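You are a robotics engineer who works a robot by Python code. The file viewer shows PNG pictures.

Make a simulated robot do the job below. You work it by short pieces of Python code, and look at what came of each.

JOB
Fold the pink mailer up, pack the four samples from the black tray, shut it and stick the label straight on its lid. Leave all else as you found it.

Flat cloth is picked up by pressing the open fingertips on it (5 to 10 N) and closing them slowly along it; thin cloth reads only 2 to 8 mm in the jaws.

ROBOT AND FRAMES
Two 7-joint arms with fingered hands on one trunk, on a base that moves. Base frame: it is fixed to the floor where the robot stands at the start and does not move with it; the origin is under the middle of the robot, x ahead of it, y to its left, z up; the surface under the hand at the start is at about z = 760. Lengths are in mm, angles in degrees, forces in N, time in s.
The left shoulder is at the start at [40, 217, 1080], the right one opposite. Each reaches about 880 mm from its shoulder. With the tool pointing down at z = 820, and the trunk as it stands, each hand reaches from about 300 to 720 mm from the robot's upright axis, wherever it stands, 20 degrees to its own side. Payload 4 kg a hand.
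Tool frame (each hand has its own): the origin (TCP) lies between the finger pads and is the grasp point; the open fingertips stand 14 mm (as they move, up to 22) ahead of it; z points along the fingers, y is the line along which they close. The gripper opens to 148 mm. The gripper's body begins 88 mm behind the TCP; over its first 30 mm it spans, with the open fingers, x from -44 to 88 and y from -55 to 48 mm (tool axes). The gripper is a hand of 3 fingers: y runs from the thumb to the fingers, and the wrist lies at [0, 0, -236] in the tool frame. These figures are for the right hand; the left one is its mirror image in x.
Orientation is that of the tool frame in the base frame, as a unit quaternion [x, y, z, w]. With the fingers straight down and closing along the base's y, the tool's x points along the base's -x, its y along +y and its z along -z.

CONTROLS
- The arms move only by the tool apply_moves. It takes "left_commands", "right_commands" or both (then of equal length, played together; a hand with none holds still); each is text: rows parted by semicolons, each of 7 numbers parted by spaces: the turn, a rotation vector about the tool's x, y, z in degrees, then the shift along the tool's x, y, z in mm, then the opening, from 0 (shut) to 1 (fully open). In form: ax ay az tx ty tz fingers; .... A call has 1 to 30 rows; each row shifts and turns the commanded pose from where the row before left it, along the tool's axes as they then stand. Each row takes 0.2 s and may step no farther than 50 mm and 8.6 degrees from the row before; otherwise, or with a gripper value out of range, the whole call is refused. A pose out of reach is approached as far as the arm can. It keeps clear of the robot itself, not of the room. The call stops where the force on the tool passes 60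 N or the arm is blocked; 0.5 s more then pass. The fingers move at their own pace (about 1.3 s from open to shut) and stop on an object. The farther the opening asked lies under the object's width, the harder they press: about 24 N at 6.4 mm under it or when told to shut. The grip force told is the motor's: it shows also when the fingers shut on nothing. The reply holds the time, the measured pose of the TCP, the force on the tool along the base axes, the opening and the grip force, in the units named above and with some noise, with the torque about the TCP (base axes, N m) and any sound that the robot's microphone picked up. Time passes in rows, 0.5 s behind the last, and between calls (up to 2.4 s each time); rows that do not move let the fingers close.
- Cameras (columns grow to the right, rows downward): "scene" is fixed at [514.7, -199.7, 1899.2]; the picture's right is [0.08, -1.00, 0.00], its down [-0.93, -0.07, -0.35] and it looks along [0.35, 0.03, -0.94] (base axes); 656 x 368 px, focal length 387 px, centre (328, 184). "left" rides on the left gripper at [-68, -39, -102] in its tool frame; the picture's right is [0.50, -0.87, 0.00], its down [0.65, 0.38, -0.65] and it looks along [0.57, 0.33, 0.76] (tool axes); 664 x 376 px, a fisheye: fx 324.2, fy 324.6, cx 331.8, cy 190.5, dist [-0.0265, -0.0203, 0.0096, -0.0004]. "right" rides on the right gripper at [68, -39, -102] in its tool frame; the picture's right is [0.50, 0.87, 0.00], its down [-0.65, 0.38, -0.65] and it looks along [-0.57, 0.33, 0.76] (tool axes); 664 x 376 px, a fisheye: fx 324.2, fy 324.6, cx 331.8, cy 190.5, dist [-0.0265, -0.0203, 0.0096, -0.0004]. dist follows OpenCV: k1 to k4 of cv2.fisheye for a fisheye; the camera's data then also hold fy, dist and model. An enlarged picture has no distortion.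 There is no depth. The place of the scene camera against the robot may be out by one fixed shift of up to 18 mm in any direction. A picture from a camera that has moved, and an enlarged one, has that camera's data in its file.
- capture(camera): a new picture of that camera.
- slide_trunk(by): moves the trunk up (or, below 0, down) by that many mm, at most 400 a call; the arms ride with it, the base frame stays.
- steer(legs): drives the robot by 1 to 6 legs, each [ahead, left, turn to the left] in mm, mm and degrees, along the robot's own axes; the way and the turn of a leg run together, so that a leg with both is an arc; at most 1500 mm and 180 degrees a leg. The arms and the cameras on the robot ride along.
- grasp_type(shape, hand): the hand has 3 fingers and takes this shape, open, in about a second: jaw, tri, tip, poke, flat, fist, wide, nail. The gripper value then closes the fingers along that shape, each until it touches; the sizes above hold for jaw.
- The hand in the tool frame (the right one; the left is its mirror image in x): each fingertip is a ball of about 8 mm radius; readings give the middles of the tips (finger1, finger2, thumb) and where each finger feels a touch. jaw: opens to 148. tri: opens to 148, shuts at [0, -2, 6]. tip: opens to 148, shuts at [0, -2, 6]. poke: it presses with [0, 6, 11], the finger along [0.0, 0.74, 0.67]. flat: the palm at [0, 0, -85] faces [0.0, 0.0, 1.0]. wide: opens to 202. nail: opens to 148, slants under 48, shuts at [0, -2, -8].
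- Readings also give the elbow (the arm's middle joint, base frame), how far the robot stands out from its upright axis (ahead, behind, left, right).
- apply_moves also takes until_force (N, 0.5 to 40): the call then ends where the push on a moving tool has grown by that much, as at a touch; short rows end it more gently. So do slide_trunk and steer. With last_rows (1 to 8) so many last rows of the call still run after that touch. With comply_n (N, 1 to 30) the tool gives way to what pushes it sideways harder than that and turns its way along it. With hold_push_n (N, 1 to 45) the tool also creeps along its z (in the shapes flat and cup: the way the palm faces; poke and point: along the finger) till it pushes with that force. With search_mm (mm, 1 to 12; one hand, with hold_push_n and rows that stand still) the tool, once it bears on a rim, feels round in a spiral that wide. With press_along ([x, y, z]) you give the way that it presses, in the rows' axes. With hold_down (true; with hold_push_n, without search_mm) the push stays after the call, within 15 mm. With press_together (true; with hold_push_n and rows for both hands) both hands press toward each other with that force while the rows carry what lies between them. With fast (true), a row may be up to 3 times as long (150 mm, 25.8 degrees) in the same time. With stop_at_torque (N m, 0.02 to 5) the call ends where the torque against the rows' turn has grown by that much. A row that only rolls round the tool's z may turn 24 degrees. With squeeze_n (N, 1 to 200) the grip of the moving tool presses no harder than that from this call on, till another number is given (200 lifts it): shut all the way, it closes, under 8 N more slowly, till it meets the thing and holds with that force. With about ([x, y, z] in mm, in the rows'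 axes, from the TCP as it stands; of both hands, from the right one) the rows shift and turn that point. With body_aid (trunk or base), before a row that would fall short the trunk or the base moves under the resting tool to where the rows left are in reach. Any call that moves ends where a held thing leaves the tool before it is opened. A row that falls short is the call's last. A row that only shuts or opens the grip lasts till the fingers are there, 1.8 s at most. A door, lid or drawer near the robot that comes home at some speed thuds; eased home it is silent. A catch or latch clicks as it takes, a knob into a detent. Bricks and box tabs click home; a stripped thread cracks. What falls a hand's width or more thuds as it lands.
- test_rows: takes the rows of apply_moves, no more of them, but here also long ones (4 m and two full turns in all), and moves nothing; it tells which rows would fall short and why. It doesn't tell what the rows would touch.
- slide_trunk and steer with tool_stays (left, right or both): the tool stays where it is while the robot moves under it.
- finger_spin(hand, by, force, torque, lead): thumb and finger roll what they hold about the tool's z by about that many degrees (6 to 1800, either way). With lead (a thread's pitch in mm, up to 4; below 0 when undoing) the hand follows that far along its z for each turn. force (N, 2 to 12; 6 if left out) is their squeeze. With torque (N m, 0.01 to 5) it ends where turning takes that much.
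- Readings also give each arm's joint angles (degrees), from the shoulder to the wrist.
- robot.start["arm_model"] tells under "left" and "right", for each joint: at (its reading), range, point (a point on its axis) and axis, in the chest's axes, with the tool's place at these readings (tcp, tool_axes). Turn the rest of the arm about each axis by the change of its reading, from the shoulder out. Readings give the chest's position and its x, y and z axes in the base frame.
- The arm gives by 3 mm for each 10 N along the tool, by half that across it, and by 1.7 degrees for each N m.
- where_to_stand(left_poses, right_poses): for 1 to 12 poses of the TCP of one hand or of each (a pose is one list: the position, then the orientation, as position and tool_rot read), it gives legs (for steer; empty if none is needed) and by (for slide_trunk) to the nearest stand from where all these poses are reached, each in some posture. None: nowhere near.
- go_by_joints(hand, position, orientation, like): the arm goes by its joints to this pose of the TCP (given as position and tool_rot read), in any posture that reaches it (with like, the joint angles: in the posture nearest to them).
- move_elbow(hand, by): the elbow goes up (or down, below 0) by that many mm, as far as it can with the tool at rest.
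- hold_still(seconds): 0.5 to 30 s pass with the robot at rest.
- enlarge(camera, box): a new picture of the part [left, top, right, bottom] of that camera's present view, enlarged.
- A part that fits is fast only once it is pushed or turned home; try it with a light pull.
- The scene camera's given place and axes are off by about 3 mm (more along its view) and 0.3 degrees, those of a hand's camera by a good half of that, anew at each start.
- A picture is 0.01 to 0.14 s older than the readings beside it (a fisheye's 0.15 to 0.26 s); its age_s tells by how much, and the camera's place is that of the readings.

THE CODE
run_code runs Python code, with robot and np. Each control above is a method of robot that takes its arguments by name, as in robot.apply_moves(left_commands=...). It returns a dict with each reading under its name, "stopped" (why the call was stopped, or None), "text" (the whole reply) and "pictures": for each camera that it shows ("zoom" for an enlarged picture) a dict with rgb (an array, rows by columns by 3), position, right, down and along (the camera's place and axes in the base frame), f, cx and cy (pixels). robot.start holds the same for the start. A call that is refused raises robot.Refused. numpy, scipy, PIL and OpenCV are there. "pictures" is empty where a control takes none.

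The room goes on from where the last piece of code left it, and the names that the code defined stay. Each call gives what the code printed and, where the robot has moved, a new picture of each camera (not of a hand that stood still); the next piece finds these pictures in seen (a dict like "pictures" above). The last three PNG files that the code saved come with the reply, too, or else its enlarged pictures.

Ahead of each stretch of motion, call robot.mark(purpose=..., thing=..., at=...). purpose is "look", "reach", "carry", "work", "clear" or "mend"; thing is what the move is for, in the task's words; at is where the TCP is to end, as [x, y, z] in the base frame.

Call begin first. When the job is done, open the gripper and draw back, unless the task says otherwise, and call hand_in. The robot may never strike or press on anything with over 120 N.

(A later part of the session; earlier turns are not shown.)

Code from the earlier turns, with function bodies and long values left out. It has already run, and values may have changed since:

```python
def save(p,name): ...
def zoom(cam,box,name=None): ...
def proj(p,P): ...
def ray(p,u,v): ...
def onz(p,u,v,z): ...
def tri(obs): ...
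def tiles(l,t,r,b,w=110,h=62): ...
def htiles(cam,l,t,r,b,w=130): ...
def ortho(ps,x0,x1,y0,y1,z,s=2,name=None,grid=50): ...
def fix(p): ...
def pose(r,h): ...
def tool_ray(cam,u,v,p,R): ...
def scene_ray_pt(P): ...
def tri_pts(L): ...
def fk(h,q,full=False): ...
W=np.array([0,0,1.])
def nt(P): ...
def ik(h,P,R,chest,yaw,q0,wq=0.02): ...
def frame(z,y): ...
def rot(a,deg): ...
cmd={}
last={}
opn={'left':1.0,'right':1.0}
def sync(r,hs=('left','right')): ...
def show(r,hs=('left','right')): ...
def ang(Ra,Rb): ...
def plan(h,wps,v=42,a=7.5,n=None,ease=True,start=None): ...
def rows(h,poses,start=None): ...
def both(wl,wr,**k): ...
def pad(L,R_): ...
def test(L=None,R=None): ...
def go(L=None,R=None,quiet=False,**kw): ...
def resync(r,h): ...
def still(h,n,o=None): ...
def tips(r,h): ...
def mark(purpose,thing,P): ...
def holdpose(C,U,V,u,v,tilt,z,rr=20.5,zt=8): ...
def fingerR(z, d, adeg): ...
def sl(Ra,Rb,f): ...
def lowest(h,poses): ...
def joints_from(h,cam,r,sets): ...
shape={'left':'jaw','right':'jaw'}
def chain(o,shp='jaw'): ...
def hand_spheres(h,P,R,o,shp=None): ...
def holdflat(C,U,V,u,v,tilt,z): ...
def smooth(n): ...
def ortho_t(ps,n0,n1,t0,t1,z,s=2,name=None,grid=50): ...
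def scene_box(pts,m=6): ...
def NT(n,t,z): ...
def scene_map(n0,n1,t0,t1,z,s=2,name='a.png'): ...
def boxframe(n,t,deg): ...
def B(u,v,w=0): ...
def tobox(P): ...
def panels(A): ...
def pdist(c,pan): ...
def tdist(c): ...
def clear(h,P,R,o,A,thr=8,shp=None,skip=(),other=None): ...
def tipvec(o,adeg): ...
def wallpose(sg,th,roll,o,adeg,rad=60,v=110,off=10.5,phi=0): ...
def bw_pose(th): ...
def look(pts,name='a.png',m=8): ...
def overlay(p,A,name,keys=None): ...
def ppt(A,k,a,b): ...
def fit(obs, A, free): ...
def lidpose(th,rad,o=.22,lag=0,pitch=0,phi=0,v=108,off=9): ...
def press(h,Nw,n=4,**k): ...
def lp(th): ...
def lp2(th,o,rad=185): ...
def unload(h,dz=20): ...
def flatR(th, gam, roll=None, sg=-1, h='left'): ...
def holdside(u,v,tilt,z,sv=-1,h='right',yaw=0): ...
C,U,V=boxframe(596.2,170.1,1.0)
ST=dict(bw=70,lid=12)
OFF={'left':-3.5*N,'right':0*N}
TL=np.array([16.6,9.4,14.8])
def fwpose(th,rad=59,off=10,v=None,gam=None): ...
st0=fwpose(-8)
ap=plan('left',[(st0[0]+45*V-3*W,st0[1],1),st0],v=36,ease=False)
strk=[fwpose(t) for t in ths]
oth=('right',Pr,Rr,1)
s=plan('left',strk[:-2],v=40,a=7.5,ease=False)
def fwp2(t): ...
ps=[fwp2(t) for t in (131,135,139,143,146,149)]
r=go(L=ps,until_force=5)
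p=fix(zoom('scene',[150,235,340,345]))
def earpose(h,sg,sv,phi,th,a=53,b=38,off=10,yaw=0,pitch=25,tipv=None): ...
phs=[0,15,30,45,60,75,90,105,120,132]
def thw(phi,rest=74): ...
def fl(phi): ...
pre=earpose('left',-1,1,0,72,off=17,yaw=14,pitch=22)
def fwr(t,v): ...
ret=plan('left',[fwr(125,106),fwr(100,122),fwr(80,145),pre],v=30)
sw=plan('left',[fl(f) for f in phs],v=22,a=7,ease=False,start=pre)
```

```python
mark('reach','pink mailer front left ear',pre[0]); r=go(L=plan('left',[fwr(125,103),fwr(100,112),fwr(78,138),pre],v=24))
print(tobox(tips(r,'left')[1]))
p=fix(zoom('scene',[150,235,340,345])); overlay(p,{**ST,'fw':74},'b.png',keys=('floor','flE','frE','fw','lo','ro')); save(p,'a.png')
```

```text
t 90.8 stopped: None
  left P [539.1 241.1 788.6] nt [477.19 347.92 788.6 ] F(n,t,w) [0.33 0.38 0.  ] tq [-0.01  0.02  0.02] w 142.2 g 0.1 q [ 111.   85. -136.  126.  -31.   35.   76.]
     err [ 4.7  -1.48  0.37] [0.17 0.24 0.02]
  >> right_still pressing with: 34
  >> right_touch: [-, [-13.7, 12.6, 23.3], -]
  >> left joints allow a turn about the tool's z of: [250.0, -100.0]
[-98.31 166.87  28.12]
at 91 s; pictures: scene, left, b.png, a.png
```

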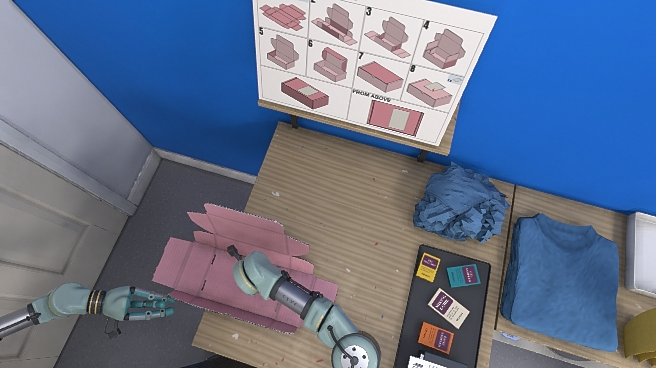

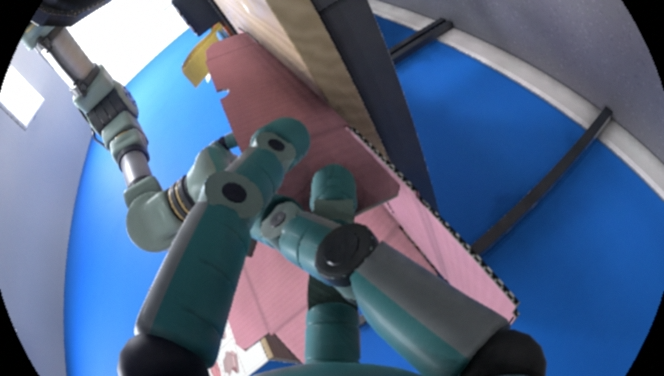

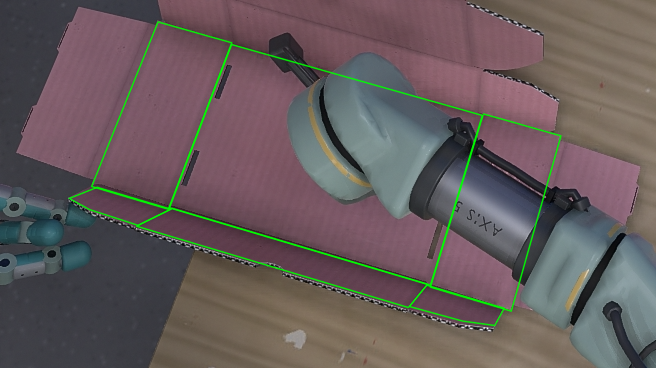

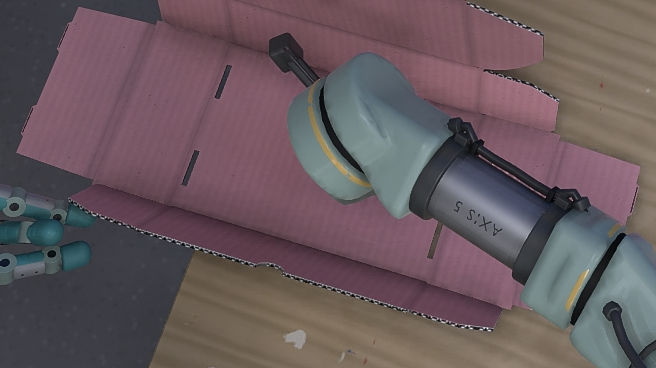

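```python
ST=dict(bw=70,lid=12,fw=71); sync(last['r'],['left'])
def fl(phi): return earpose('left',-1,1,phi,thw(phi,72),a=52,off=8,yaw=np.interp(phi,[0,60,90,135],[14,0,-14,-46]),pitch=np.interp(phi,[0,90,135],[22,24,28]))
sw=plan('left',[fl(f) for f in (0,15,30,45,60,75,90,105,120)],v=20,a=7,ease=False)
mark('work','pink mailer front left ear',sw[-1][0]); r=go(L=sw); print(r['left_fingertips'],tobox(tips(r,'left')[1]))
p=fix(zoom('scene',[160,250,260,330])); overlay(p,{**ST,'fw':67,'flE':120},'b.png',keys=('floor','flE','fw','lo')); save(p,'a.png')
```

```text
t 94.1 stopped: None
  left P [592.6 164.6 811.1] nt [545.43 284.21 811.1 ] F(n,t,w) [1.51 0.12 0.  ] tq [0.01 0.   0.01] w 142.2 g 0.0 q [  99.   44. -120.   83.  -44.   95.   42.]
     err [-3.52 -1.27 -1.66] [ 0.09 -0.04  0.11]
  >> left_touch: [-, [13.8, 13.0, 21.6], -]
  >> right_still pressing with: 34
  >> right_touch: [-, [-12.5, 12.2, 22.7], -]
  >> left joints allow a turn about the tool's z of: [230.0, -140.0]
[[-12.1, 13.3, 14.2], [11.7, 6.1, 13.8], [0.2, 32.9, -11.1]] [-47.91  95.92  49.33]
at 94 s; pictures: scene, left, b.png, a.png
```

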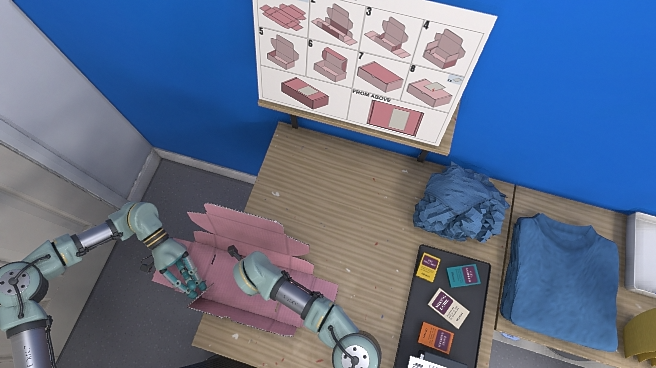

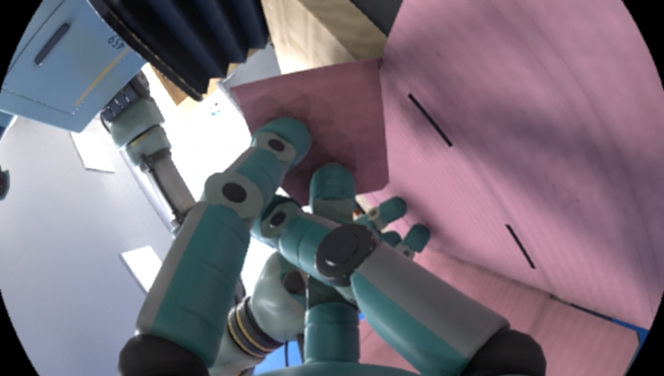

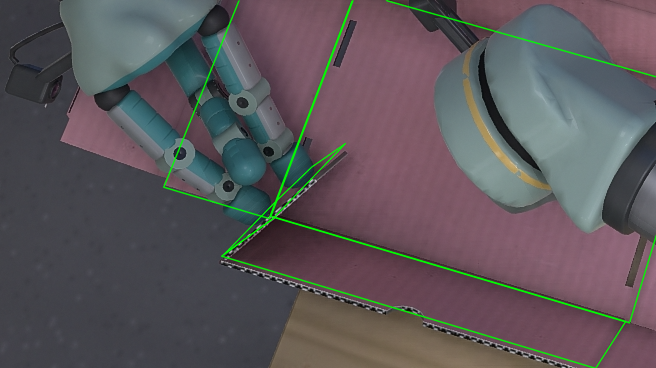

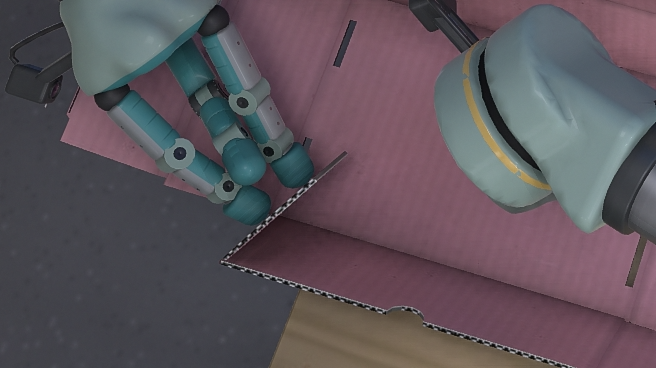

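```python
def fl2(phi,th): return earpose('left',-1,1,phi,th,a=52,off=8,yaw=np.interp(phi,[0,60,90,135],[14,0,-14,-46]),pitch=np.interp(phi,[0,90,135],[22,24,28]))
sync(last['r'],['left'])
ps=[fl2(128,65),fl2(135,63)]
mark('work','pink mailer front left ear',ps[-1][0]); r=go(L=ps); print(tobox(tips(r,'left')[1]))
p=fix(zoom('scene',[160,250,260,330])); overlay(p,{**ST,'fw':63,'flE':135},'b.png',keys=('floor','flE','fw','lo'))
ST['flE']=72
def thb(phi): return 70+np.interp(phi,[0,15,45,90,135],[4,16,12,0,-11])
def bl(phi,off=8,th=None): return earpose('left',1,1,phi,thb(phi) if th is None else th,a=52,off=off,yaw=np.interp(phi,[0,60,90,135],[-12,0,14,46]),pitch=np.interp(phi,[0,60,100,135],[18,24,36,42]))
for f in (0,15,30,45,60,75,90,105,120,135):
    x=bl(f); print(f,tobox(x[0]),clear('left',x[0]-OFF['left'],*x[1:],{**ST,'bw':thb(f),'blE':f},thr=10,skip=('tip150','f150.3'),other=oth))
preb=bl(0,off=17,th=70)
def via(u,v,w,yaw,pitch):
    y_=np.radians(yaw);p_=np.radians(pitch); return B(u,v,w),frame((-V*np.cos(y_)+U*np.sin(y_))*np.cos(p_)-W*np.sin(p_),W),1
tr=plan('left',[via(-38,135,51,-30,26),via(-20,190,52,-15,22),via(60,218,45,-8,18),via(108,207,36,-10,18),preb],v=40)
for x in tr: print(tobox(x[0]),clear('left',x[0]-OFF['left'],*x[1:],ST,thr=8))
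swb=plan('left',[bl(f) for f in (0,15,30,45,60,75,90,105,120)],v=20,a=7,ease=False,start=preb); test(tr+swb)
```

```text
t 95.1 stopped: None
  left P [589.3 155.6 810.8] nt [544.07 274.72 810.8 ] F(n,t,w) [ 0.26 -0.25 -0.4 ] tq [0.01 0.01 0.01] w 142.2 g 0.0 q [  99.   37. -120.   77.  -50.  106.   33.]
     err [ 1.28  0.66 -1.53] [ 0.16 -0.13 -0.11]
  >> left_touch: [-, [21.3, 16.5, 24.0], -]
  >> right_still pressing with: 34
  >> right_touch: [-, [-14.5, 12.7, 23.5], -]
  >> left joints allow a turn about the tool's z of: [210.0, -150.0]
[-49.32  77.86  52.7 ]
0 [103.48 179.73  29.45] ['blE:f150.2 -1']
15 [ 81.5  181.01  33.89] ['blE:f150.2 2']
30 [ 68.77 178.67  35.83] ['blE:f150.2 6']
45 [ 57.39 172.94  38.46] ['blE:f150.2 9']
60 [ 49.76 164.26  42.67] []
75 [ 43.89 154.21  48.17] []
90 [ 41.37 142.32  53.28] ['blE:tip30 7']
105 [ 40.61 129.82  56.79] ['blE:tip30 6']
120 [ 43.03 116.93  58.07] ['blE:tip30 4']
135 [ 48.25 104.55  57.03] ['blE:tip30 3']
[-48.71 109.55  51.15] ['flE:f150.2 -10']
[-42.99 122.56  51.01] ['flE:f150.3 -9']
[-36.55 139.6   51.03] ['flE:tip150 -1']
[-31.01 167.36  51.58] ['flE:tip30 4']
[-19.98 190.02  52.  ] []
[  9.37 203.56  50.23] []
[ 49.44 215.68  46.27] []
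[ 90.2  216.78  41.09] []
[110.6  196.99  31.83] ['blE:tip150 2']
[114.29 179.73  25.02] ['blE:f150.3 3']
test 20 every row is in reach
left fingertips at the last pose, as now bent (base frame): [[680.0, 128.0, 820.0], [709.0, 141.0, 818.0], [689.0, 139.0, 852.0]]
at 95 s; pictures: scene, left, b.png
```

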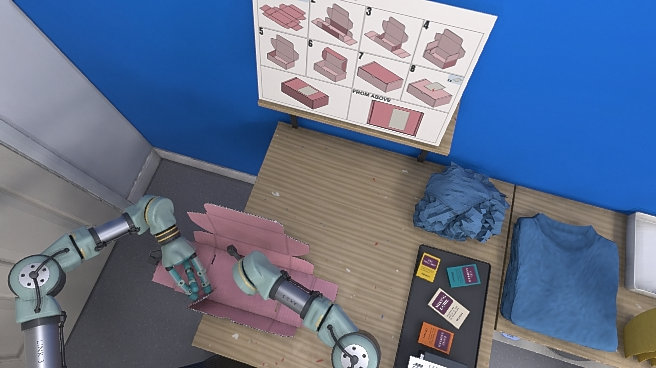

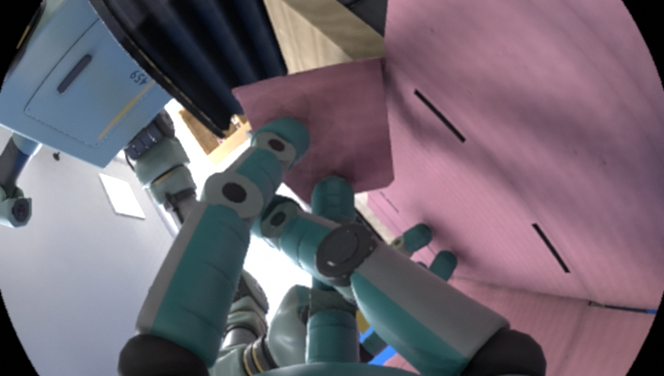

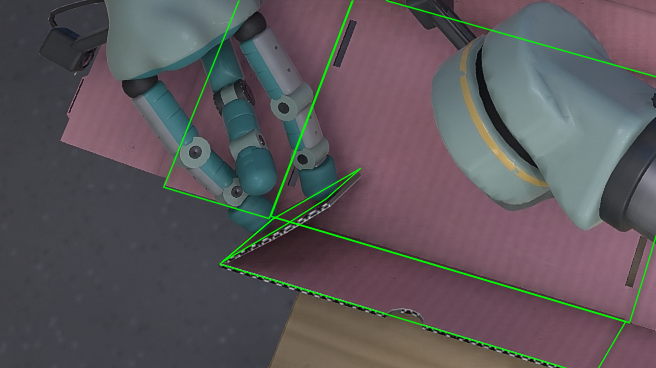

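```python
sync(last['r'],['left'])
preb=bl(0,off=19,th=70)
tr=plan('left',[via(-38,135,51,-30,26),via(-20,190,52,-15,22),via(60,220,45,-8,18),via(114,210,36,-10,18),preb],v=40)
mark('reach','pink mailer back left ear',preb[0]); r=go(L=tr); print(tobox(tips(r,'left')[0]))
p=fix(zoom('scene',[150,195,290,325])); overlay(p,ST,'b.png',keys=('floor','flE','fw','lo','blE','bw')); save(p,'a.png')
```

```text
t 98.2 stopped: None
  left P [768.3 222.1 796.5] nt [705.33 376.99 796.5 ] F(n,t,w) [-0.17 -0.65 -0.1 ] tq [ 0.03 -0.    0.01] w 142.2 g 0.1 q [  80.   26. -112.    8.  -59.  147.    9.]
     err [ 1.44 25.41 11.17] [-0.29  0.03  1.8 ]
  >> left hand out of reach, approached as far as the arm can: row 9 (row 9: the arm is stretched; short by 9.0 mm and 1.0 degrees)
  >> right_still pressing with: 34
  >> right_touch: [[10.2, 19.6, 22.2], [-18.0, 12.6, 20.7], -]
  >> left joints allow a turn about the tool's z of: [190.0, -170.0]
[ 97.7  189.8   43.83]
at 98 s; pictures: scene, right, left, b.png, a.png
```

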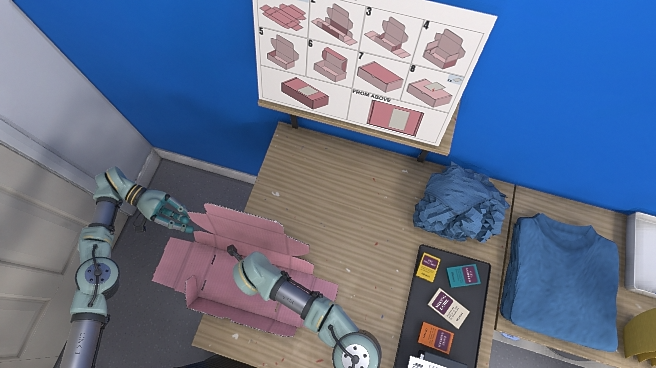

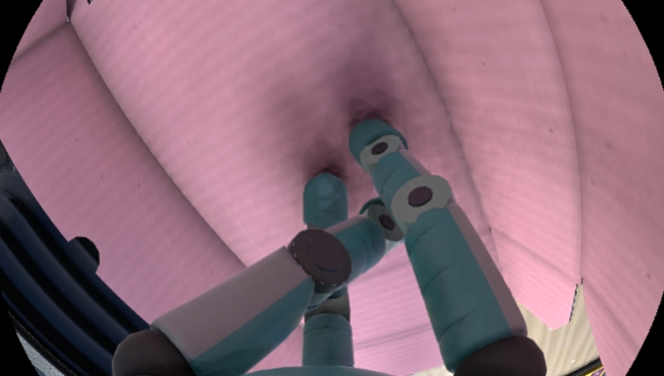

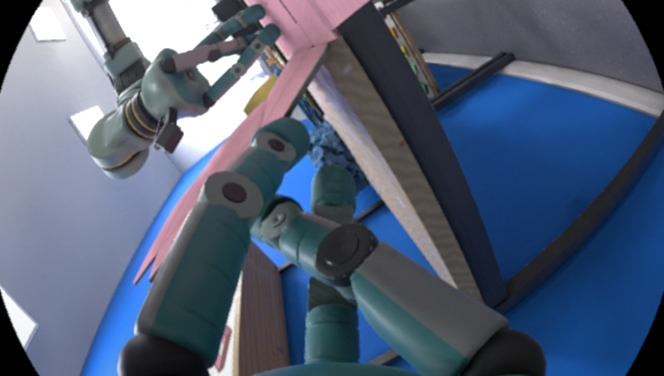

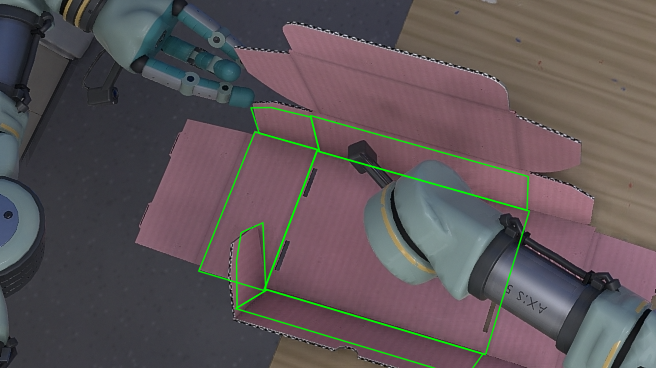

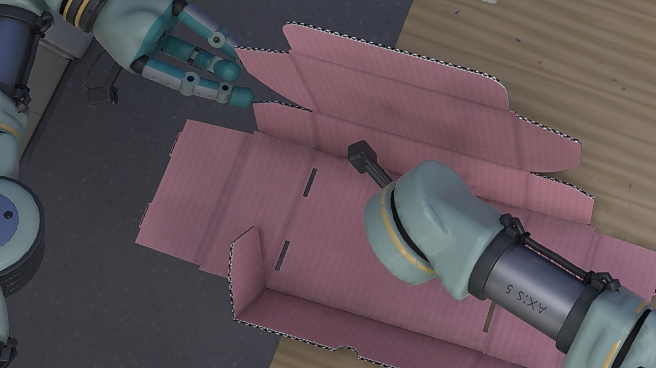

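```python
A=fit([(p,(233,319),'fw',(70,113.5)),(p,(232,243),'flE',(43,64)),(p,(252,227),'flE',(67,3))],ST,['fw','flE']); ST.update(fw=A['fw'],flE=A['flE'])
A=fit([(p,(400,49),'tuck',(64,-80),(64,80)),(p,(535,173),'brE',(0,67),(43,64)),(p,(290,105),'blE',(0,67),(43,64))],ST,['bw','lid']); ST.update(bw=A['bw'],lid=A['lid'])
sync(last['r'],['left'])
def bl(phi,off=8,th=None): return earpose('left',1,1,phi,thb(phi) if th is None else th,a=52,off=off,yaw=np.interp(phi,[0,20,60,90,135],[-5,-6,0,14,46]),pitch=np.interp(phi,[0,60,100,135],[20,24,36,42]))
preb=bl(0,off=18,th=70)
tr=plan('left',[(preb[0]+18*V+2*U+4*W,preb[1],1),preb],v=14,ease=False)
swb=plan('left',[bl(f) for f in (0,15,30,45,60,75,90,105,120)],v=20,a=7,ease=False,start=preb); test(tr+swb)
print([clear('left',x[0]-OFF['left'],*x[1:],ST,thr=5) for x in tr])
```

```text
{'fw': np.float64(73.1), 'flE': np.float64(63.6)} res [  2.9 -13.7  -1.   15.2   1.9  -4.1]
{'bw': np.float64(63.5), 'lid': np.float64(16.3)} res [0.  0.2 0.2]
test 13 every row is in reach
left fingertips at the last pose, as now bent (base frame): [[677.0, 127.0, 821.0], [700.0, 140.0, 817.0], [685.0, 138.0, 853.0]]
[['blE:tip150 4'], ['blE:f150.3 2'], ['blE:f150.3 -3']]
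at 98 s; pictures: scene
```

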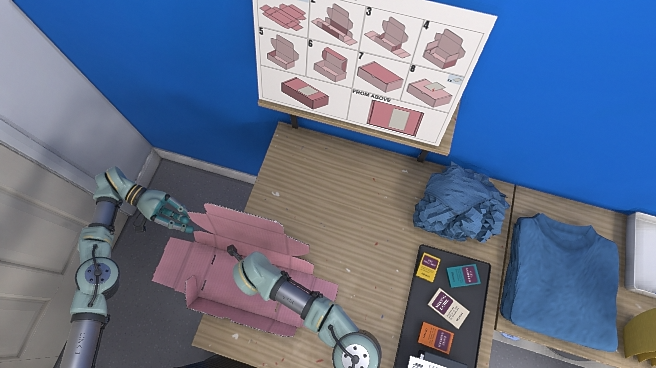

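```python
p=fix(zoom('scene',[170,195,330,290])); save(p,'a.png'); overlay(p,{**ST,'bw':63.5,'lid':16.3},'b.png',keys=('floor','brE','blE','bw','tuck','rF','lF','ro','lo'))
p2=fix(zoom('scene',[165,262,325,352])); overlay(p2,{**ST,'fw':63,'flE':64},'c.png',keys=('floor','flE','fw','frE'))
```

```text
at 98 s; pictures: a.png, b.png, c.png
```

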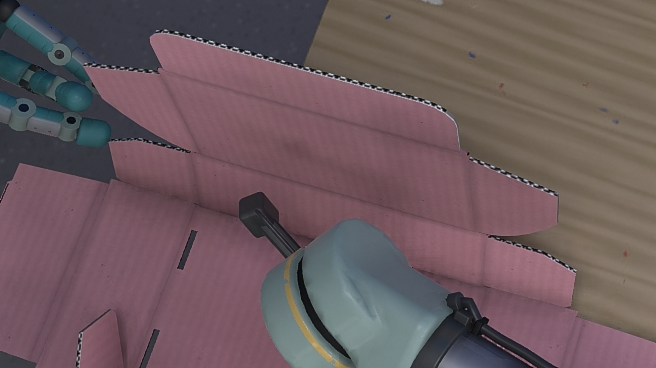

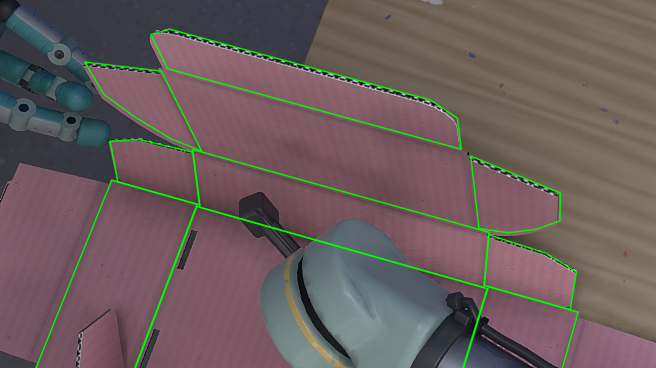

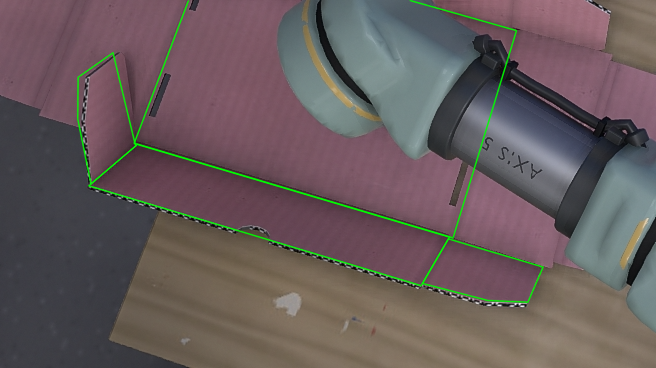

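```python
ST.update(fw=62,flE=68,bw=64,lid=15.5)
def thb(phi): return 65+np.interp(phi,[0,15,45,90,135],[6,18,14,3,-7])
preb=bl(0,off=19,th=64)
tr=plan('left',[(preb[0]+20*V+1*U+4*W,preb[1],1),preb],v=14,ease=False)
swb=plan('left',[bl(f) for f in (0,15,30,45,60,75,90,105,120)],v=20,a=7,ease=False,start=preb); test(tr+swb)
print([clear('left',x[0]-OFF['left'],*x[1:],ST,thr=5) for x in tr])
for f in (75,90,105,120,135):
    x=bl(f); print(f,clear('left',x[0]-OFF['left'],*x[1:],{**ST,'bw':thb(f),'blE':f},thr=10,skip=('tip150','f150.3','tip30'),other=oth))
```

```text
test 13 every row is in reach
left fingertips at the last pose, as now bent (base frame): [[678.0, 126.0, 822.0], [701.0, 140.0, 817.0], [686.0, 137.0, 853.0]]
[[], [], ['blE:f150.3 1']]
75 []
90 []
105 ['blE:f30.3 9']
120 ['blE:f30.3 8']
135 ['flE:cam 9', 'blE:f30.3 6']
at 98 s; pictures: scene
```

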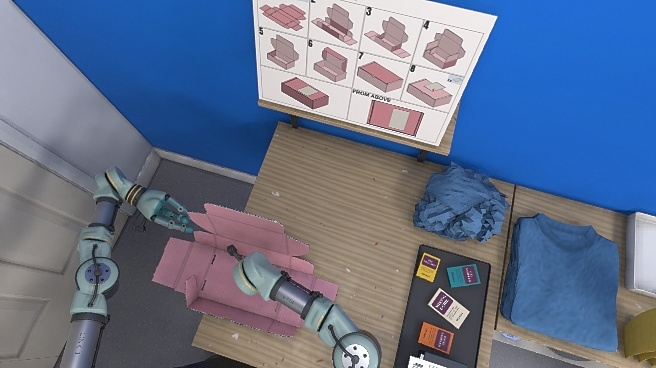

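```python
mark('reach','pink mailer back left ear',preb[0]); r=go(L=tr,quiet=True)
def thb(phi): return 65+np.interp(phi,[0,15,45,90,135],[5,13,12,3,-7])
swb=plan('left',[bl(f) for f in (0,15,30,45,60,75,90,105,120)],v=20,a=7,ease=False)
mark('work','pink mailer back left ear',swb[-1][0]); r=go(L=swb); print(r['left_fingertips'],[tobox(x) for x in tips(r,'left')])
p=fix(zoom('scene',[165,205,275,300])); overlay(p,{**ST,'bw':60,'blE':120},'b.png',keys=('floor','blE','bw','lo','flE')); save(p,'a.png')
```

```text
t 106.4 stopped: None
  left P [680.6 148.9 819.7] nt [634.77 287.15 819.7 ] F(n,t,w) [ 0.52  0.42 -0.2 ] tq [ 0.01 -0.01  0.  ] w 0.0 g 0.1 q [  38.   28.   -8.  120. -154.  119.  131.]
     err [-3.78  0.15  0.03] [-0.09  0.    0.06]
  >> left_touch: [[-12.8, 20.1, 23.3], -, -]
  >> right_still pressing with: 34
  >> right_touch: [-, [-14.3, 12.2, 22.4], -]
  >> left joints allow a turn about the tool's z of: [340.0, -50.0]
[[-13.2, 12.3, 14.9], [15.0, 8.4, 14.5], [0.2, 32.9, -11.1]] [array([41.04, 92.96, 58.78]), array([ 62.41, 111.56,  55.99]), array([ 47.9 , 106.48,  91.18])]
at 106 s; pictures: scene, right, left, b.png, a.png
```

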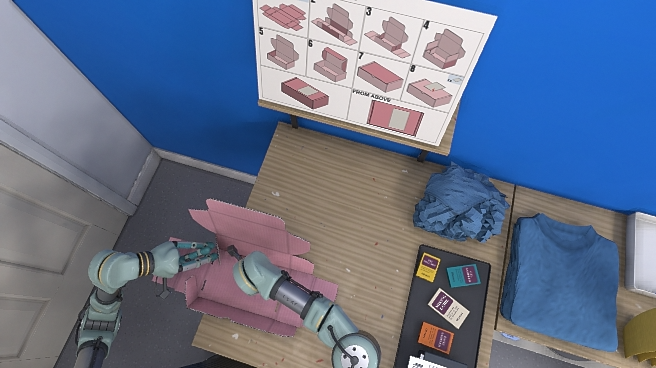

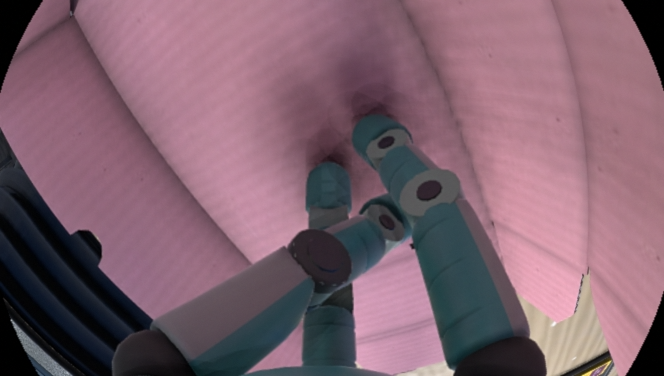

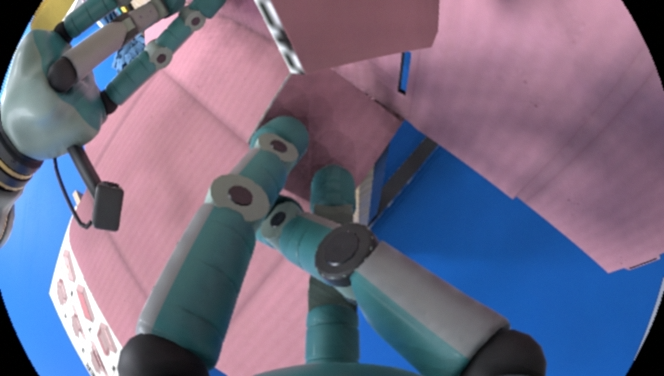

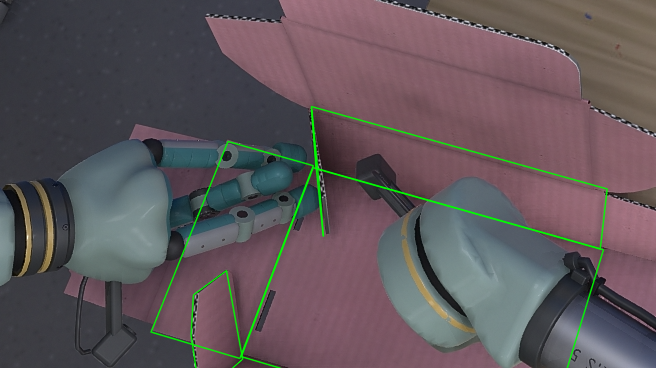

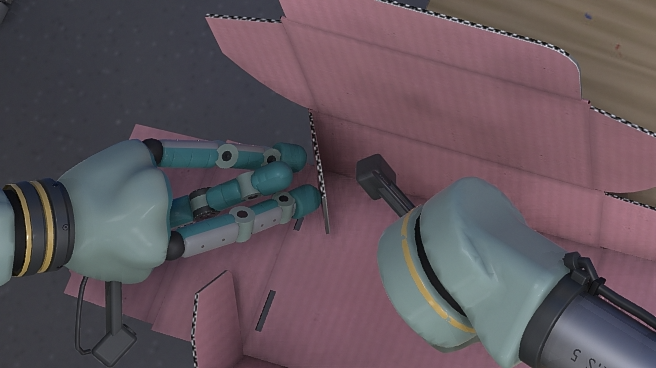

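```python
sync(last['r'],['left'])
ps=[earpose('left',1,1,f,t,a=52,off=8,yaw=y,pitch=42) for f,t,y in ((128,61,39),(134,60,42),(139,59,44))]
print([clear('left',x[0]-OFF['left'],*x[1:],{**ST,'blE':140,'bw':60},thr=8,skip=('tip150','f150.3','tip30'),other=oth) for x in ps]); test(ps)
mark('work','pink mailer back left ear',ps[-1][0]); r=go(L=ps)
p=fix(zoom('scene',[165,205,275,300])); overlay(p,{**ST,'bw':60,'blE':139},'b.png',keys=('floor','blE','bw','lo','flE'))
```

```text
[[], ['blE:f30.3 7'], ['flE:cam 7', 'blE:f30.3 3']]
test 3 every row is in reach
left fingertips at the last pose, as now bent (base frame): [[689.0, 109.0, 817.0], [710.0, 127.0, 814.0], [696.0, 121.0, 850.0]]
t 107.7 stopped: None
  left P [689.  133.9 816.9] nt [646.1  274.23 816.9 ] F(n,t,w) [-0.59  0.39 -0.3 ] tq [-0.04 -0.01  0.  ] w 142.3 g 0.1 q [  41.   31.  -18.  123. -159.  115.  146.]
     err [1.01 1.3  0.04] [ 0.37 -0.34  0.  ]
  >> left_touch: [[-12.6, 18.5, 23.5], -, -]
  >> right_still pressing with: 34
  >> right_touch: [-, [-14.0, 12.4, 22.8], -]
  >> left joints allow a turn about the tool's z of: [360.0, -30.0]
at 108 s; pictures: scene, left, b.png
```

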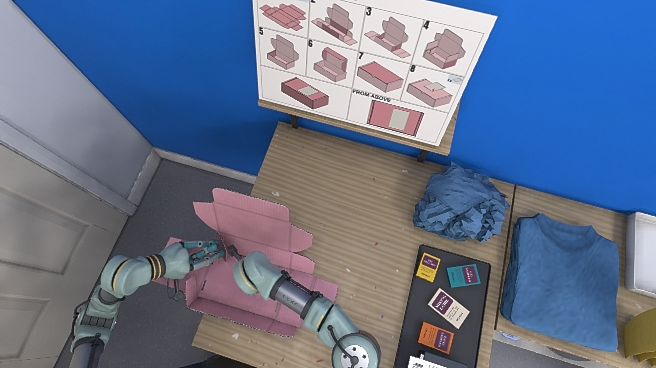

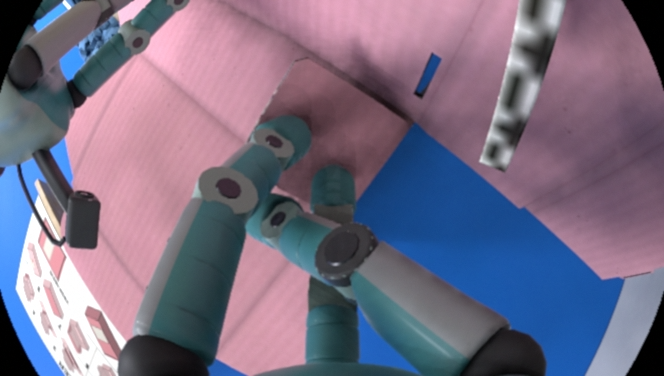

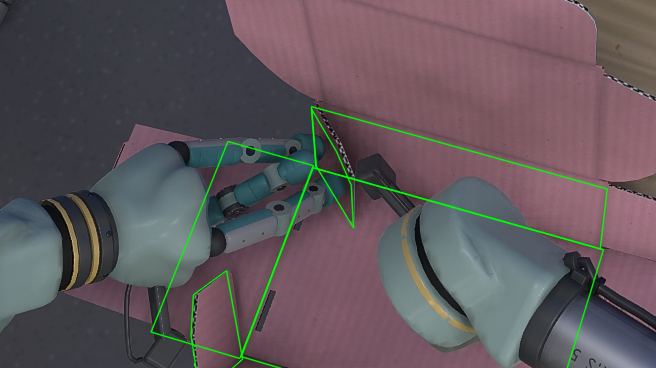

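```python
sync(last['r'],['left']); P0,R0=cmd['left']
Rq=fingerR(-V,W,30); Pq=B(0,298,4)
wl=[(B(38,140,62),sl(R0,Rq,.08),1),(B(20,215,62),sl(R0,Rq,.45),1),(B(3,285,28),sl(R0,Rq,.9),1),(Pq,Rq,1)]
a=plan('left',wl); test(a); ST['blE']=65
for x in a: print(tobox(x[0]),clear('left',x[0]-OFF['left'],*x[1:],{**ST,'bw':58},thr=8,other=oth))
print(clear('left',Pq,Rq,1,ST,shp='jaw',thr=20))
```

```text
test 14 every row is in reach
left fingertips at the last pose, as now bent (base frame): [[655.0, 323.0, 760.0], [673.0, 319.0, 783.0], [649.0, 350.0, 782.0]]
[ 43.29 124.7   60.06] ['blE:f30.3 -10']
[ 35.08 151.38  62.  ] ['blE:f150.3 3']
[ 30.48 169.99  62.  ] ['blE:tip150 -0']
[ 26.93 185.07  62.  ] []
[ 23.93 198.2   62.  ] []
[ 20.96 210.99  62.  ] []
[ 17.73 224.36  61.39] []
[ 14.6  237.18  58.54] []
[ 11.59 249.44  53.63] []
[  8.71 261.18  46.95] []
[  5.98 272.48  38.8 ] []
[  3.38 283.39  29.48] []
[  1.   293.64  13.62] []
[  0. 298.   4.] []
[]
at 108 s; pictures: scene
```

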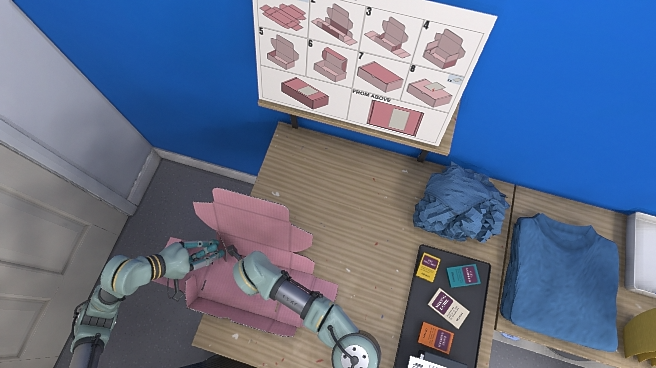

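```python
mark('reach','pink mailer left side wall',Pq); r=go(L=a)
r=robot.grasp_type(shape='jaw',hand='left'); shape['left']='jaw'; opn['left']=1.0; show(r,['left']); print(r['left_fingertips'])
p=fix(zoom('scene',[150,180,320,325])); overlay(p,{**ST,'bw':58},'b.png',keys=('floor','blE','bw','lo','li','flE','fw','tuck','brE')); save(p,'a.png')
```

```text
t 112.1 stopped: None
  left P [674.7 330.9 763.4] nt [591.16 463.95 763.4 ] F(n,t,w) [0.07 0.63 0.4 ] tq [ 0.01  0.   -0.02] w 142.3 g 0.1 q [ 34.  46. -14.  56. -93. 132. -18.]
     err [-0.7  -4.05 -1.6 ] [-0.07  0.29 -0.02]
  >> right_still pressing with: 34
  >> right_touch: [-, [-14.7, 14.7, 23.2], -]
  >> left joints allow a turn about the tool's z of: [150.0, -190.0]
t 113.0 stopped: None
  left P [675.2 330.9 763.1] nt [591.65 464.05 763.1 ] F(n,t,w) [-0.28  0.86  0.1 ] tq [-0.03  0.    0.01] w 147.7 g 0.1 q [ 34.  46. -14.  56. -93. 132. -18.]
     err [-0.2  -4.05 -1.9 ] [-0.11  0.36  0.05]
  >> right_still pressing with: 34
  >> right_touch: [[9.1, 17.3, 21.6], [-17.3, 12.8, 19.8], -]
[[-68.9, 40.4, 7.1], [68.6, 39.5, 8.0], [0.8, -76.0, 8.7]]
at 113 s; pictures: scene, left, b.png, a.png
```

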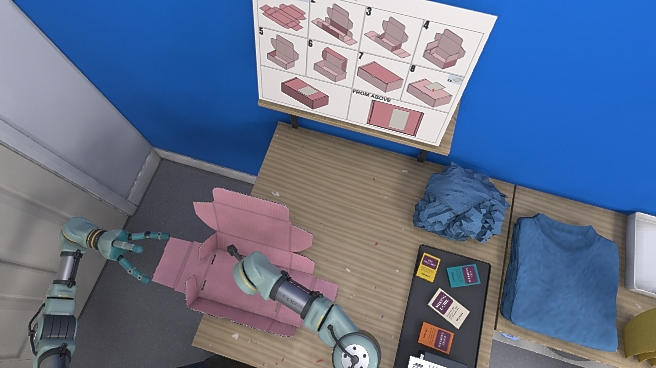

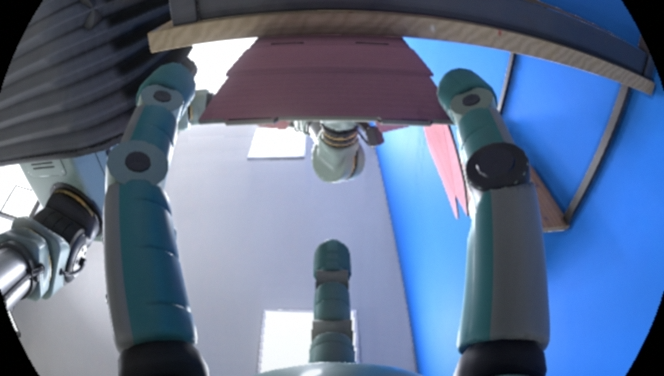

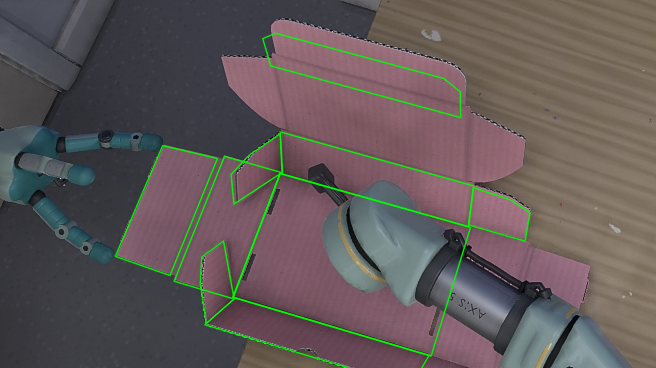

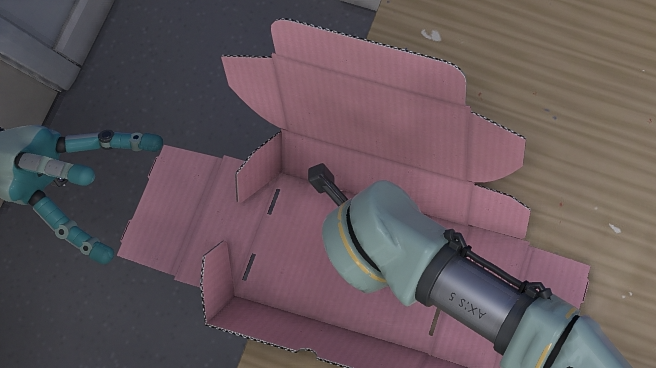

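```python
A=fit([(p,(370,42),'tuck',(64,-80),(64,80)),(p,(478,183),'brE',(0,67),(43,64)),(p,(281,131),'blE',(0,67)),(p,(237,172),'blE',(67,52))],{**ST,'bw':55},['bw','lid','blE']); ST.update(A)
sync(last['r'],['left'])
def hook(bw,v,gap=10,o=.5):
    Ax={**ST,'bw':bw}; o_,e1,e2,_=panels(Ax)['lid']; n=np.cross(e1,e2); n=n*np.sign(n@U)
    tip=o_+72*e1+v*V+gap*n; R=Rq
    cand=[tipvec(o,a_) for a_ in (150,270)]; tv=max(cand,key=lambda t:(R@t)@U)
    return tip-R@tv+OFF['left'],R,o
h0=hook(ST['bw'],185,18); h1=hook(ST['bw'],146,16)
wl=[(B(45,255,75),Rq,.7),h0,h1]
a=plan('left',wl); b=plan('left',[hook(t,146) for t in (56,63,70,77)],v=16,ease=False,start=h1); test(a+b)
for x in a: print(tobox(x[0]),clear('left',x[0]-OFF['left'],*x[1:],ST,thr=6))
x=b[-1]; print(clear('left',x[0]-OFF['left'],*x[1:],{**ST,'bw':77},thr=10,other=oth),clear(*oth,{**ST,'bw':77},thr=10))
```

```text
{'bw': np.float64(53.4), 'lid': np.float64(16.4), 'blE': np.float64(71.7)} res [ 0.  -1.9  1.  -0.8  0.2 -0.3]
test 12 every row is in reach
left fingertips at the last pose, as now bent (base frame): [[627.0, 191.0, 887.0], [695.0, 177.0, 1006.0], [760.0, 163.0, 889.0]]
[ 10.33 285.7   21.35] []
[ 29.64 268.78  53.81] []
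[ 51.36 249.82  82.61] []
[ 80.8  230.12 113.16] []
[106.66 206.16 136.01] []
[113.87 172.03 140.52] []
[111.2  152.06 140.71] []
['lF:tip270 1'] ['floor:tip150 2', 'lid:cam 8', 'table:tip150 4']
at 113 s; pictures: scene
```

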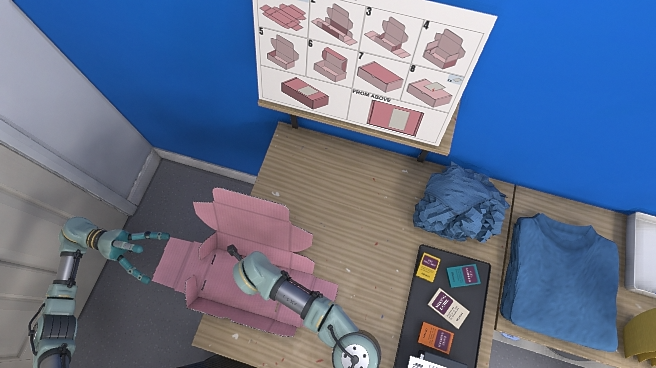

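```python
b=plan('left',[hook(t,146) for t in (56,64,72,80)],v=18,ease=False,start=h1)
mark('mend','pink mailer back wall',b[-1][0]); r=go(L=a+b,quiet=True)
P0=cmd['left'][0]
Pp=B(0,254,-3)+OFF['left']
c=plan('left',[(P0+16*U+22*V,Rq,.5),(B(55,235,110),Rq,.4),(B(8,288,30),Rq,.28),(B(0,280,-2)+OFF['left'],Rq,.26),(Pp,Rq,.25)],v=40)
bad=[clear('left',x[0]-OFF['left'],*x[1:],{**ST,'bw':72},thr=3) for x in c]; print(bad); test(c)
```

```text
[['lF:tip270 -4'], [], [], [], [], [], [], []]
test 8 every row is in reach
left fingertips at the last pose, as now bent (base frame): [[624.0, 297.0, 738.0], [662.0, 289.0, 804.0], [701.0, 282.0, 738.0]]
at 116 s; pictures: scene, left
```

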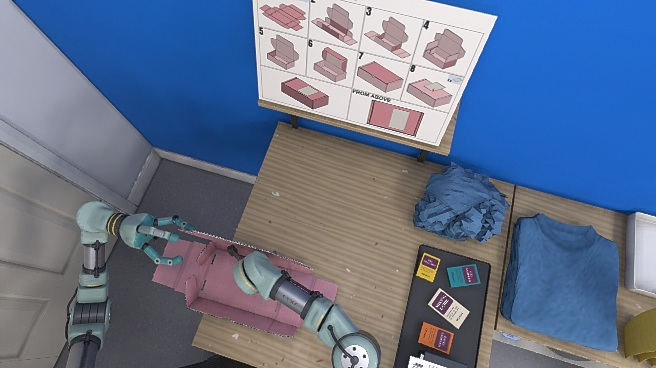

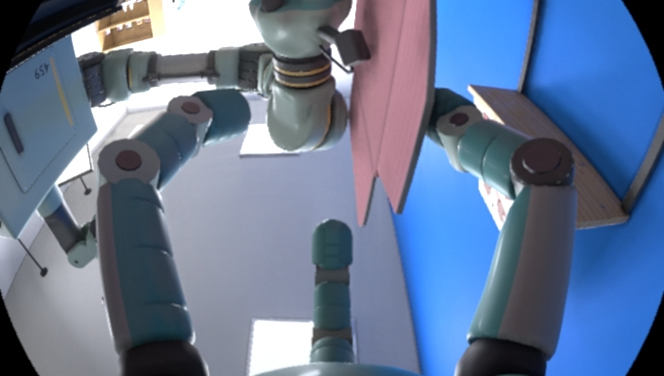

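```python
mark('reach','pink mailer left side wall',Pp); r=go(L=c)
p=fix(zoom('scene',[150,180,320,325])); overlay(p,{**ST,'bw':70},'b.png',keys=('floor','blE','bw','lo','li','flE','fw','tuck','brE'))
print([tobox(x) for x in tips(r,'left')])
def sidept(sv,al,be,a,f1=.5):
    o=B(0,sv*116.5); dirv=lambda t: sv*V*np.cos(np.radians(t))+W*np.sin(np.radians(t))
    return o+70*dirv(al)+7*dirv(al+f1*be)+a*dirv(al+be), dirv(al+be), dirv(al+be+90)
def prefold(al,be,lag,a=54.5,sv=1,h='left',adeg=30,u=0):
    pt,d,n=sidept(sv,al,be,a); t=al+be-lag
    z=-(sv*V*np.cos(np.radians(t))+W*np.sin(np.radians(t))); up=-sv*V*np.sin(np.radians(t))+W*np.cos(np.radians(t))
    R=fingerR(z,up,adeg); return pt+u*U-6*z-2*n+OFF[h],R,0
path=[(0,0,0),(5,6,0),(10,17,0),(13,32,3),(16,48,7),(19,64,11),(22,80,15),(25,95,18),(27,108,20),(29,120,22)]
for al,be,lag in path:
    x=prefold(al,be,lag); print(al,be,tobox(x[0]),clear('left',x[0]-OFF['left'],x[1],.02,{**ST,'bw':71,'lo':al,'ls':be/2,'li':be/2},thr=10,skip=('tip30','tip150','tip270','f30.3','f150.3','f270.3'),other=oth))
```

```text
t 118.2 stopped: None
  left P [664.7 292.4 761.4] nt [589.38 424.21 761.4 ] F(n,t,w) [-0.04  0.2  -0.6 ] tq [ 0.02 -0.03 -0.02] w 35.3 g 0.0 q [ 29.  41.  -7.  65. -93. 125.  -9.]
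     err [ 1.12 -0.09  3.4 ] [-0.01 -0.2  -0.05]
  >> right_still pressing with: 34
  >> right_touch: [-, [-13.7, 13.2, 23.2], -]
  >> left joints allow a turn about the tool's z of: [160.0, -180.0]
[array([-24.43, 249.32, -12.33]), array([ -1.96, 248.68,  25.28]), array([ 20.38, 249.08, -11.96])]
0 0 [ -3.5  254.06  -2.  ] ['li:f270.2 4']
5 6 [ -3.5  253.    16.66] ['li:f150.2 4']
10 17 [ -3.5  246.95  40.06] ['li:f150.2 4']
13 32 [ -3.5  235.3   60.28] ['li:f150.2 5']
16 48 [ -3.5  218.17  76.93] ['li:f150.2 6']
19 64 [ -3.5  197.63  87.79] ['li:f150.2 7']
22 80 [ -3.5  175.69  92.12] ['li:f150.2 8']
25 95 [ -3.5  155.34  90.33] ['li:f150.2 8']
27 108 [ -3.5  140.37  84.08] ['li:f150.2 8']
29 120 [ -3.5  128.61  75.51] ['li:f30.2 9', 'hand:wrist -37']
at 118 s; pictures: scene, left, b.png
```

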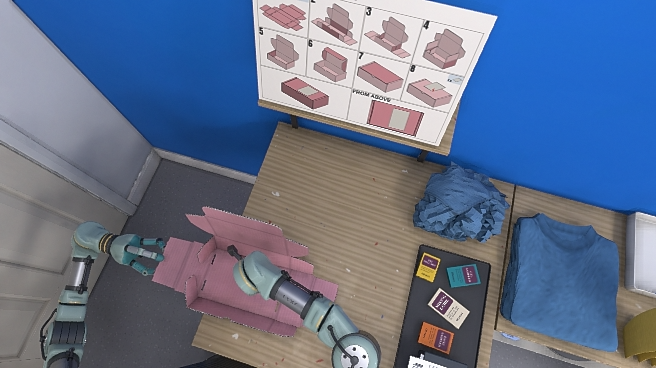

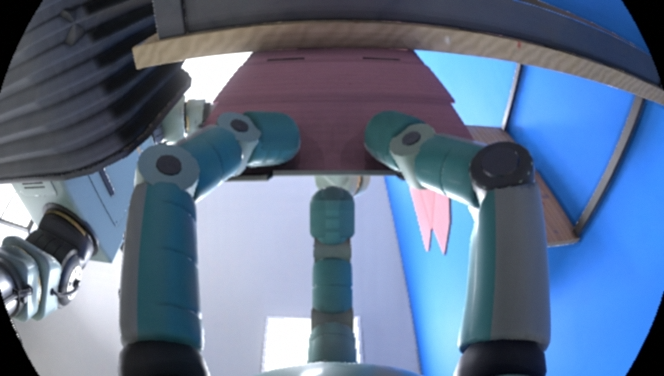

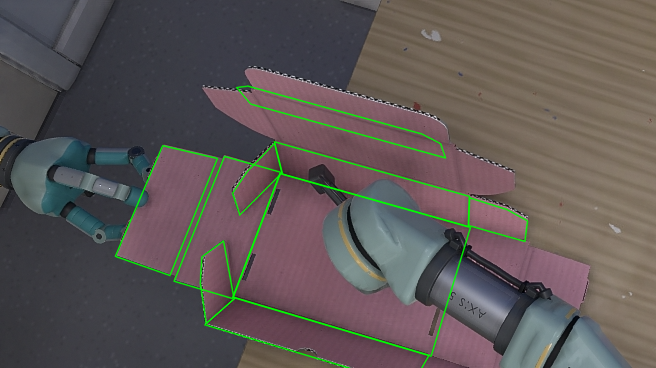

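```python
sync(last['r'],['left'])
x0=prefold(0,0,0)
path=[(4,5,0),(8,14,0),(11,28,3),(13,44,7),(15,60,12),(16,76,16),(17,92,20),(18,108,24)]
pp=plan('left',[prefold(*q) for q in path],v=16,a=7.5,ease=False,start=x0); test([x0]+pp)
print([clear('left',x[0]-OFF['left'],x[1],.02,{**ST,'bw':68,'lo':15,'li':60,'ls':60},thr=25,other=oth)[-1:] for x in pp[-2:]])
mark('work','pink mailer left side wall',x0[0]); r=go(L=[(x0[0]-1*V,x0[1],.15),(x0[0]-1*V,x0[1],0)]+[(x0[0]-1*V,x0[1],0)]*3,squeeze_n=24)
k=8
mark('work','pink mailer left side wall',pp[k-1][0]); r=go(L=pp[:k])
p=fix(zoom('scene',[150,205,290,320])); save(p,'a.png')
```

```text
test 15 every row is in reach
left fingertips at the last pose, as now bent (base frame): [[624.0, 214.0, 838.0], [639.0, 174.0, 829.0], [668.0, 206.0, 836.0]]
[['li:f30.3 3'], ['li:f30.3 -7']]
t 120.6 stopped: None
  left P [662.  291.2 758.3] nt [586.99 422.47 758.3 ] F(n,t,w) [ 0.17 -2.72 -0.8 ] tq [-0.01  0.02  0.  ] w 1.8 g 24.1 q [ 28.  41.  -7.  66. -93. 125.  -8.]
     err [-1.39 -0.31 -0.7 ] [-0.03  0.39  0.09]
  >> left_mean force: [0.04, -1.3, 0.35]
  >> left_touch: [-, [4.3, 2.5, 4.9], -]
  >> right_mean force: [-1.99, -2.41, 34.4]
  >> right_still pressing with: 34
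  >> right_touch: [-, [-14.3, 12.4, 21.5], -]
  >> left joints allow a turn about the tool's z of: [160.0, -180.0]
t 122.8 stopped: None
  left P [655.6 257.5 838.1] nt [587.74 388.18 838.1 ] F(n,t,w) [0.74 5.17 2.3 ] tq [ 0.05 -0.02  0.04] w 1.9 g 24.1 q [  60.   51.  -33.  101. -126.  130.   31.]
     err [-0.45  3.74 -0.08] [ 0.1  -0.18 -0.  ]
  >> left_touch: [-, [3.9, 1.5, 5.6], -]
  >> right_still pressing with: 34
  >> right_touch: [-, [-15.7, 13.7, 22.8], -]
  >> left joints allow a turn about the tool's z of: [210.0, -160.0]
at 123 s; pictures: scene, left, a.png
```

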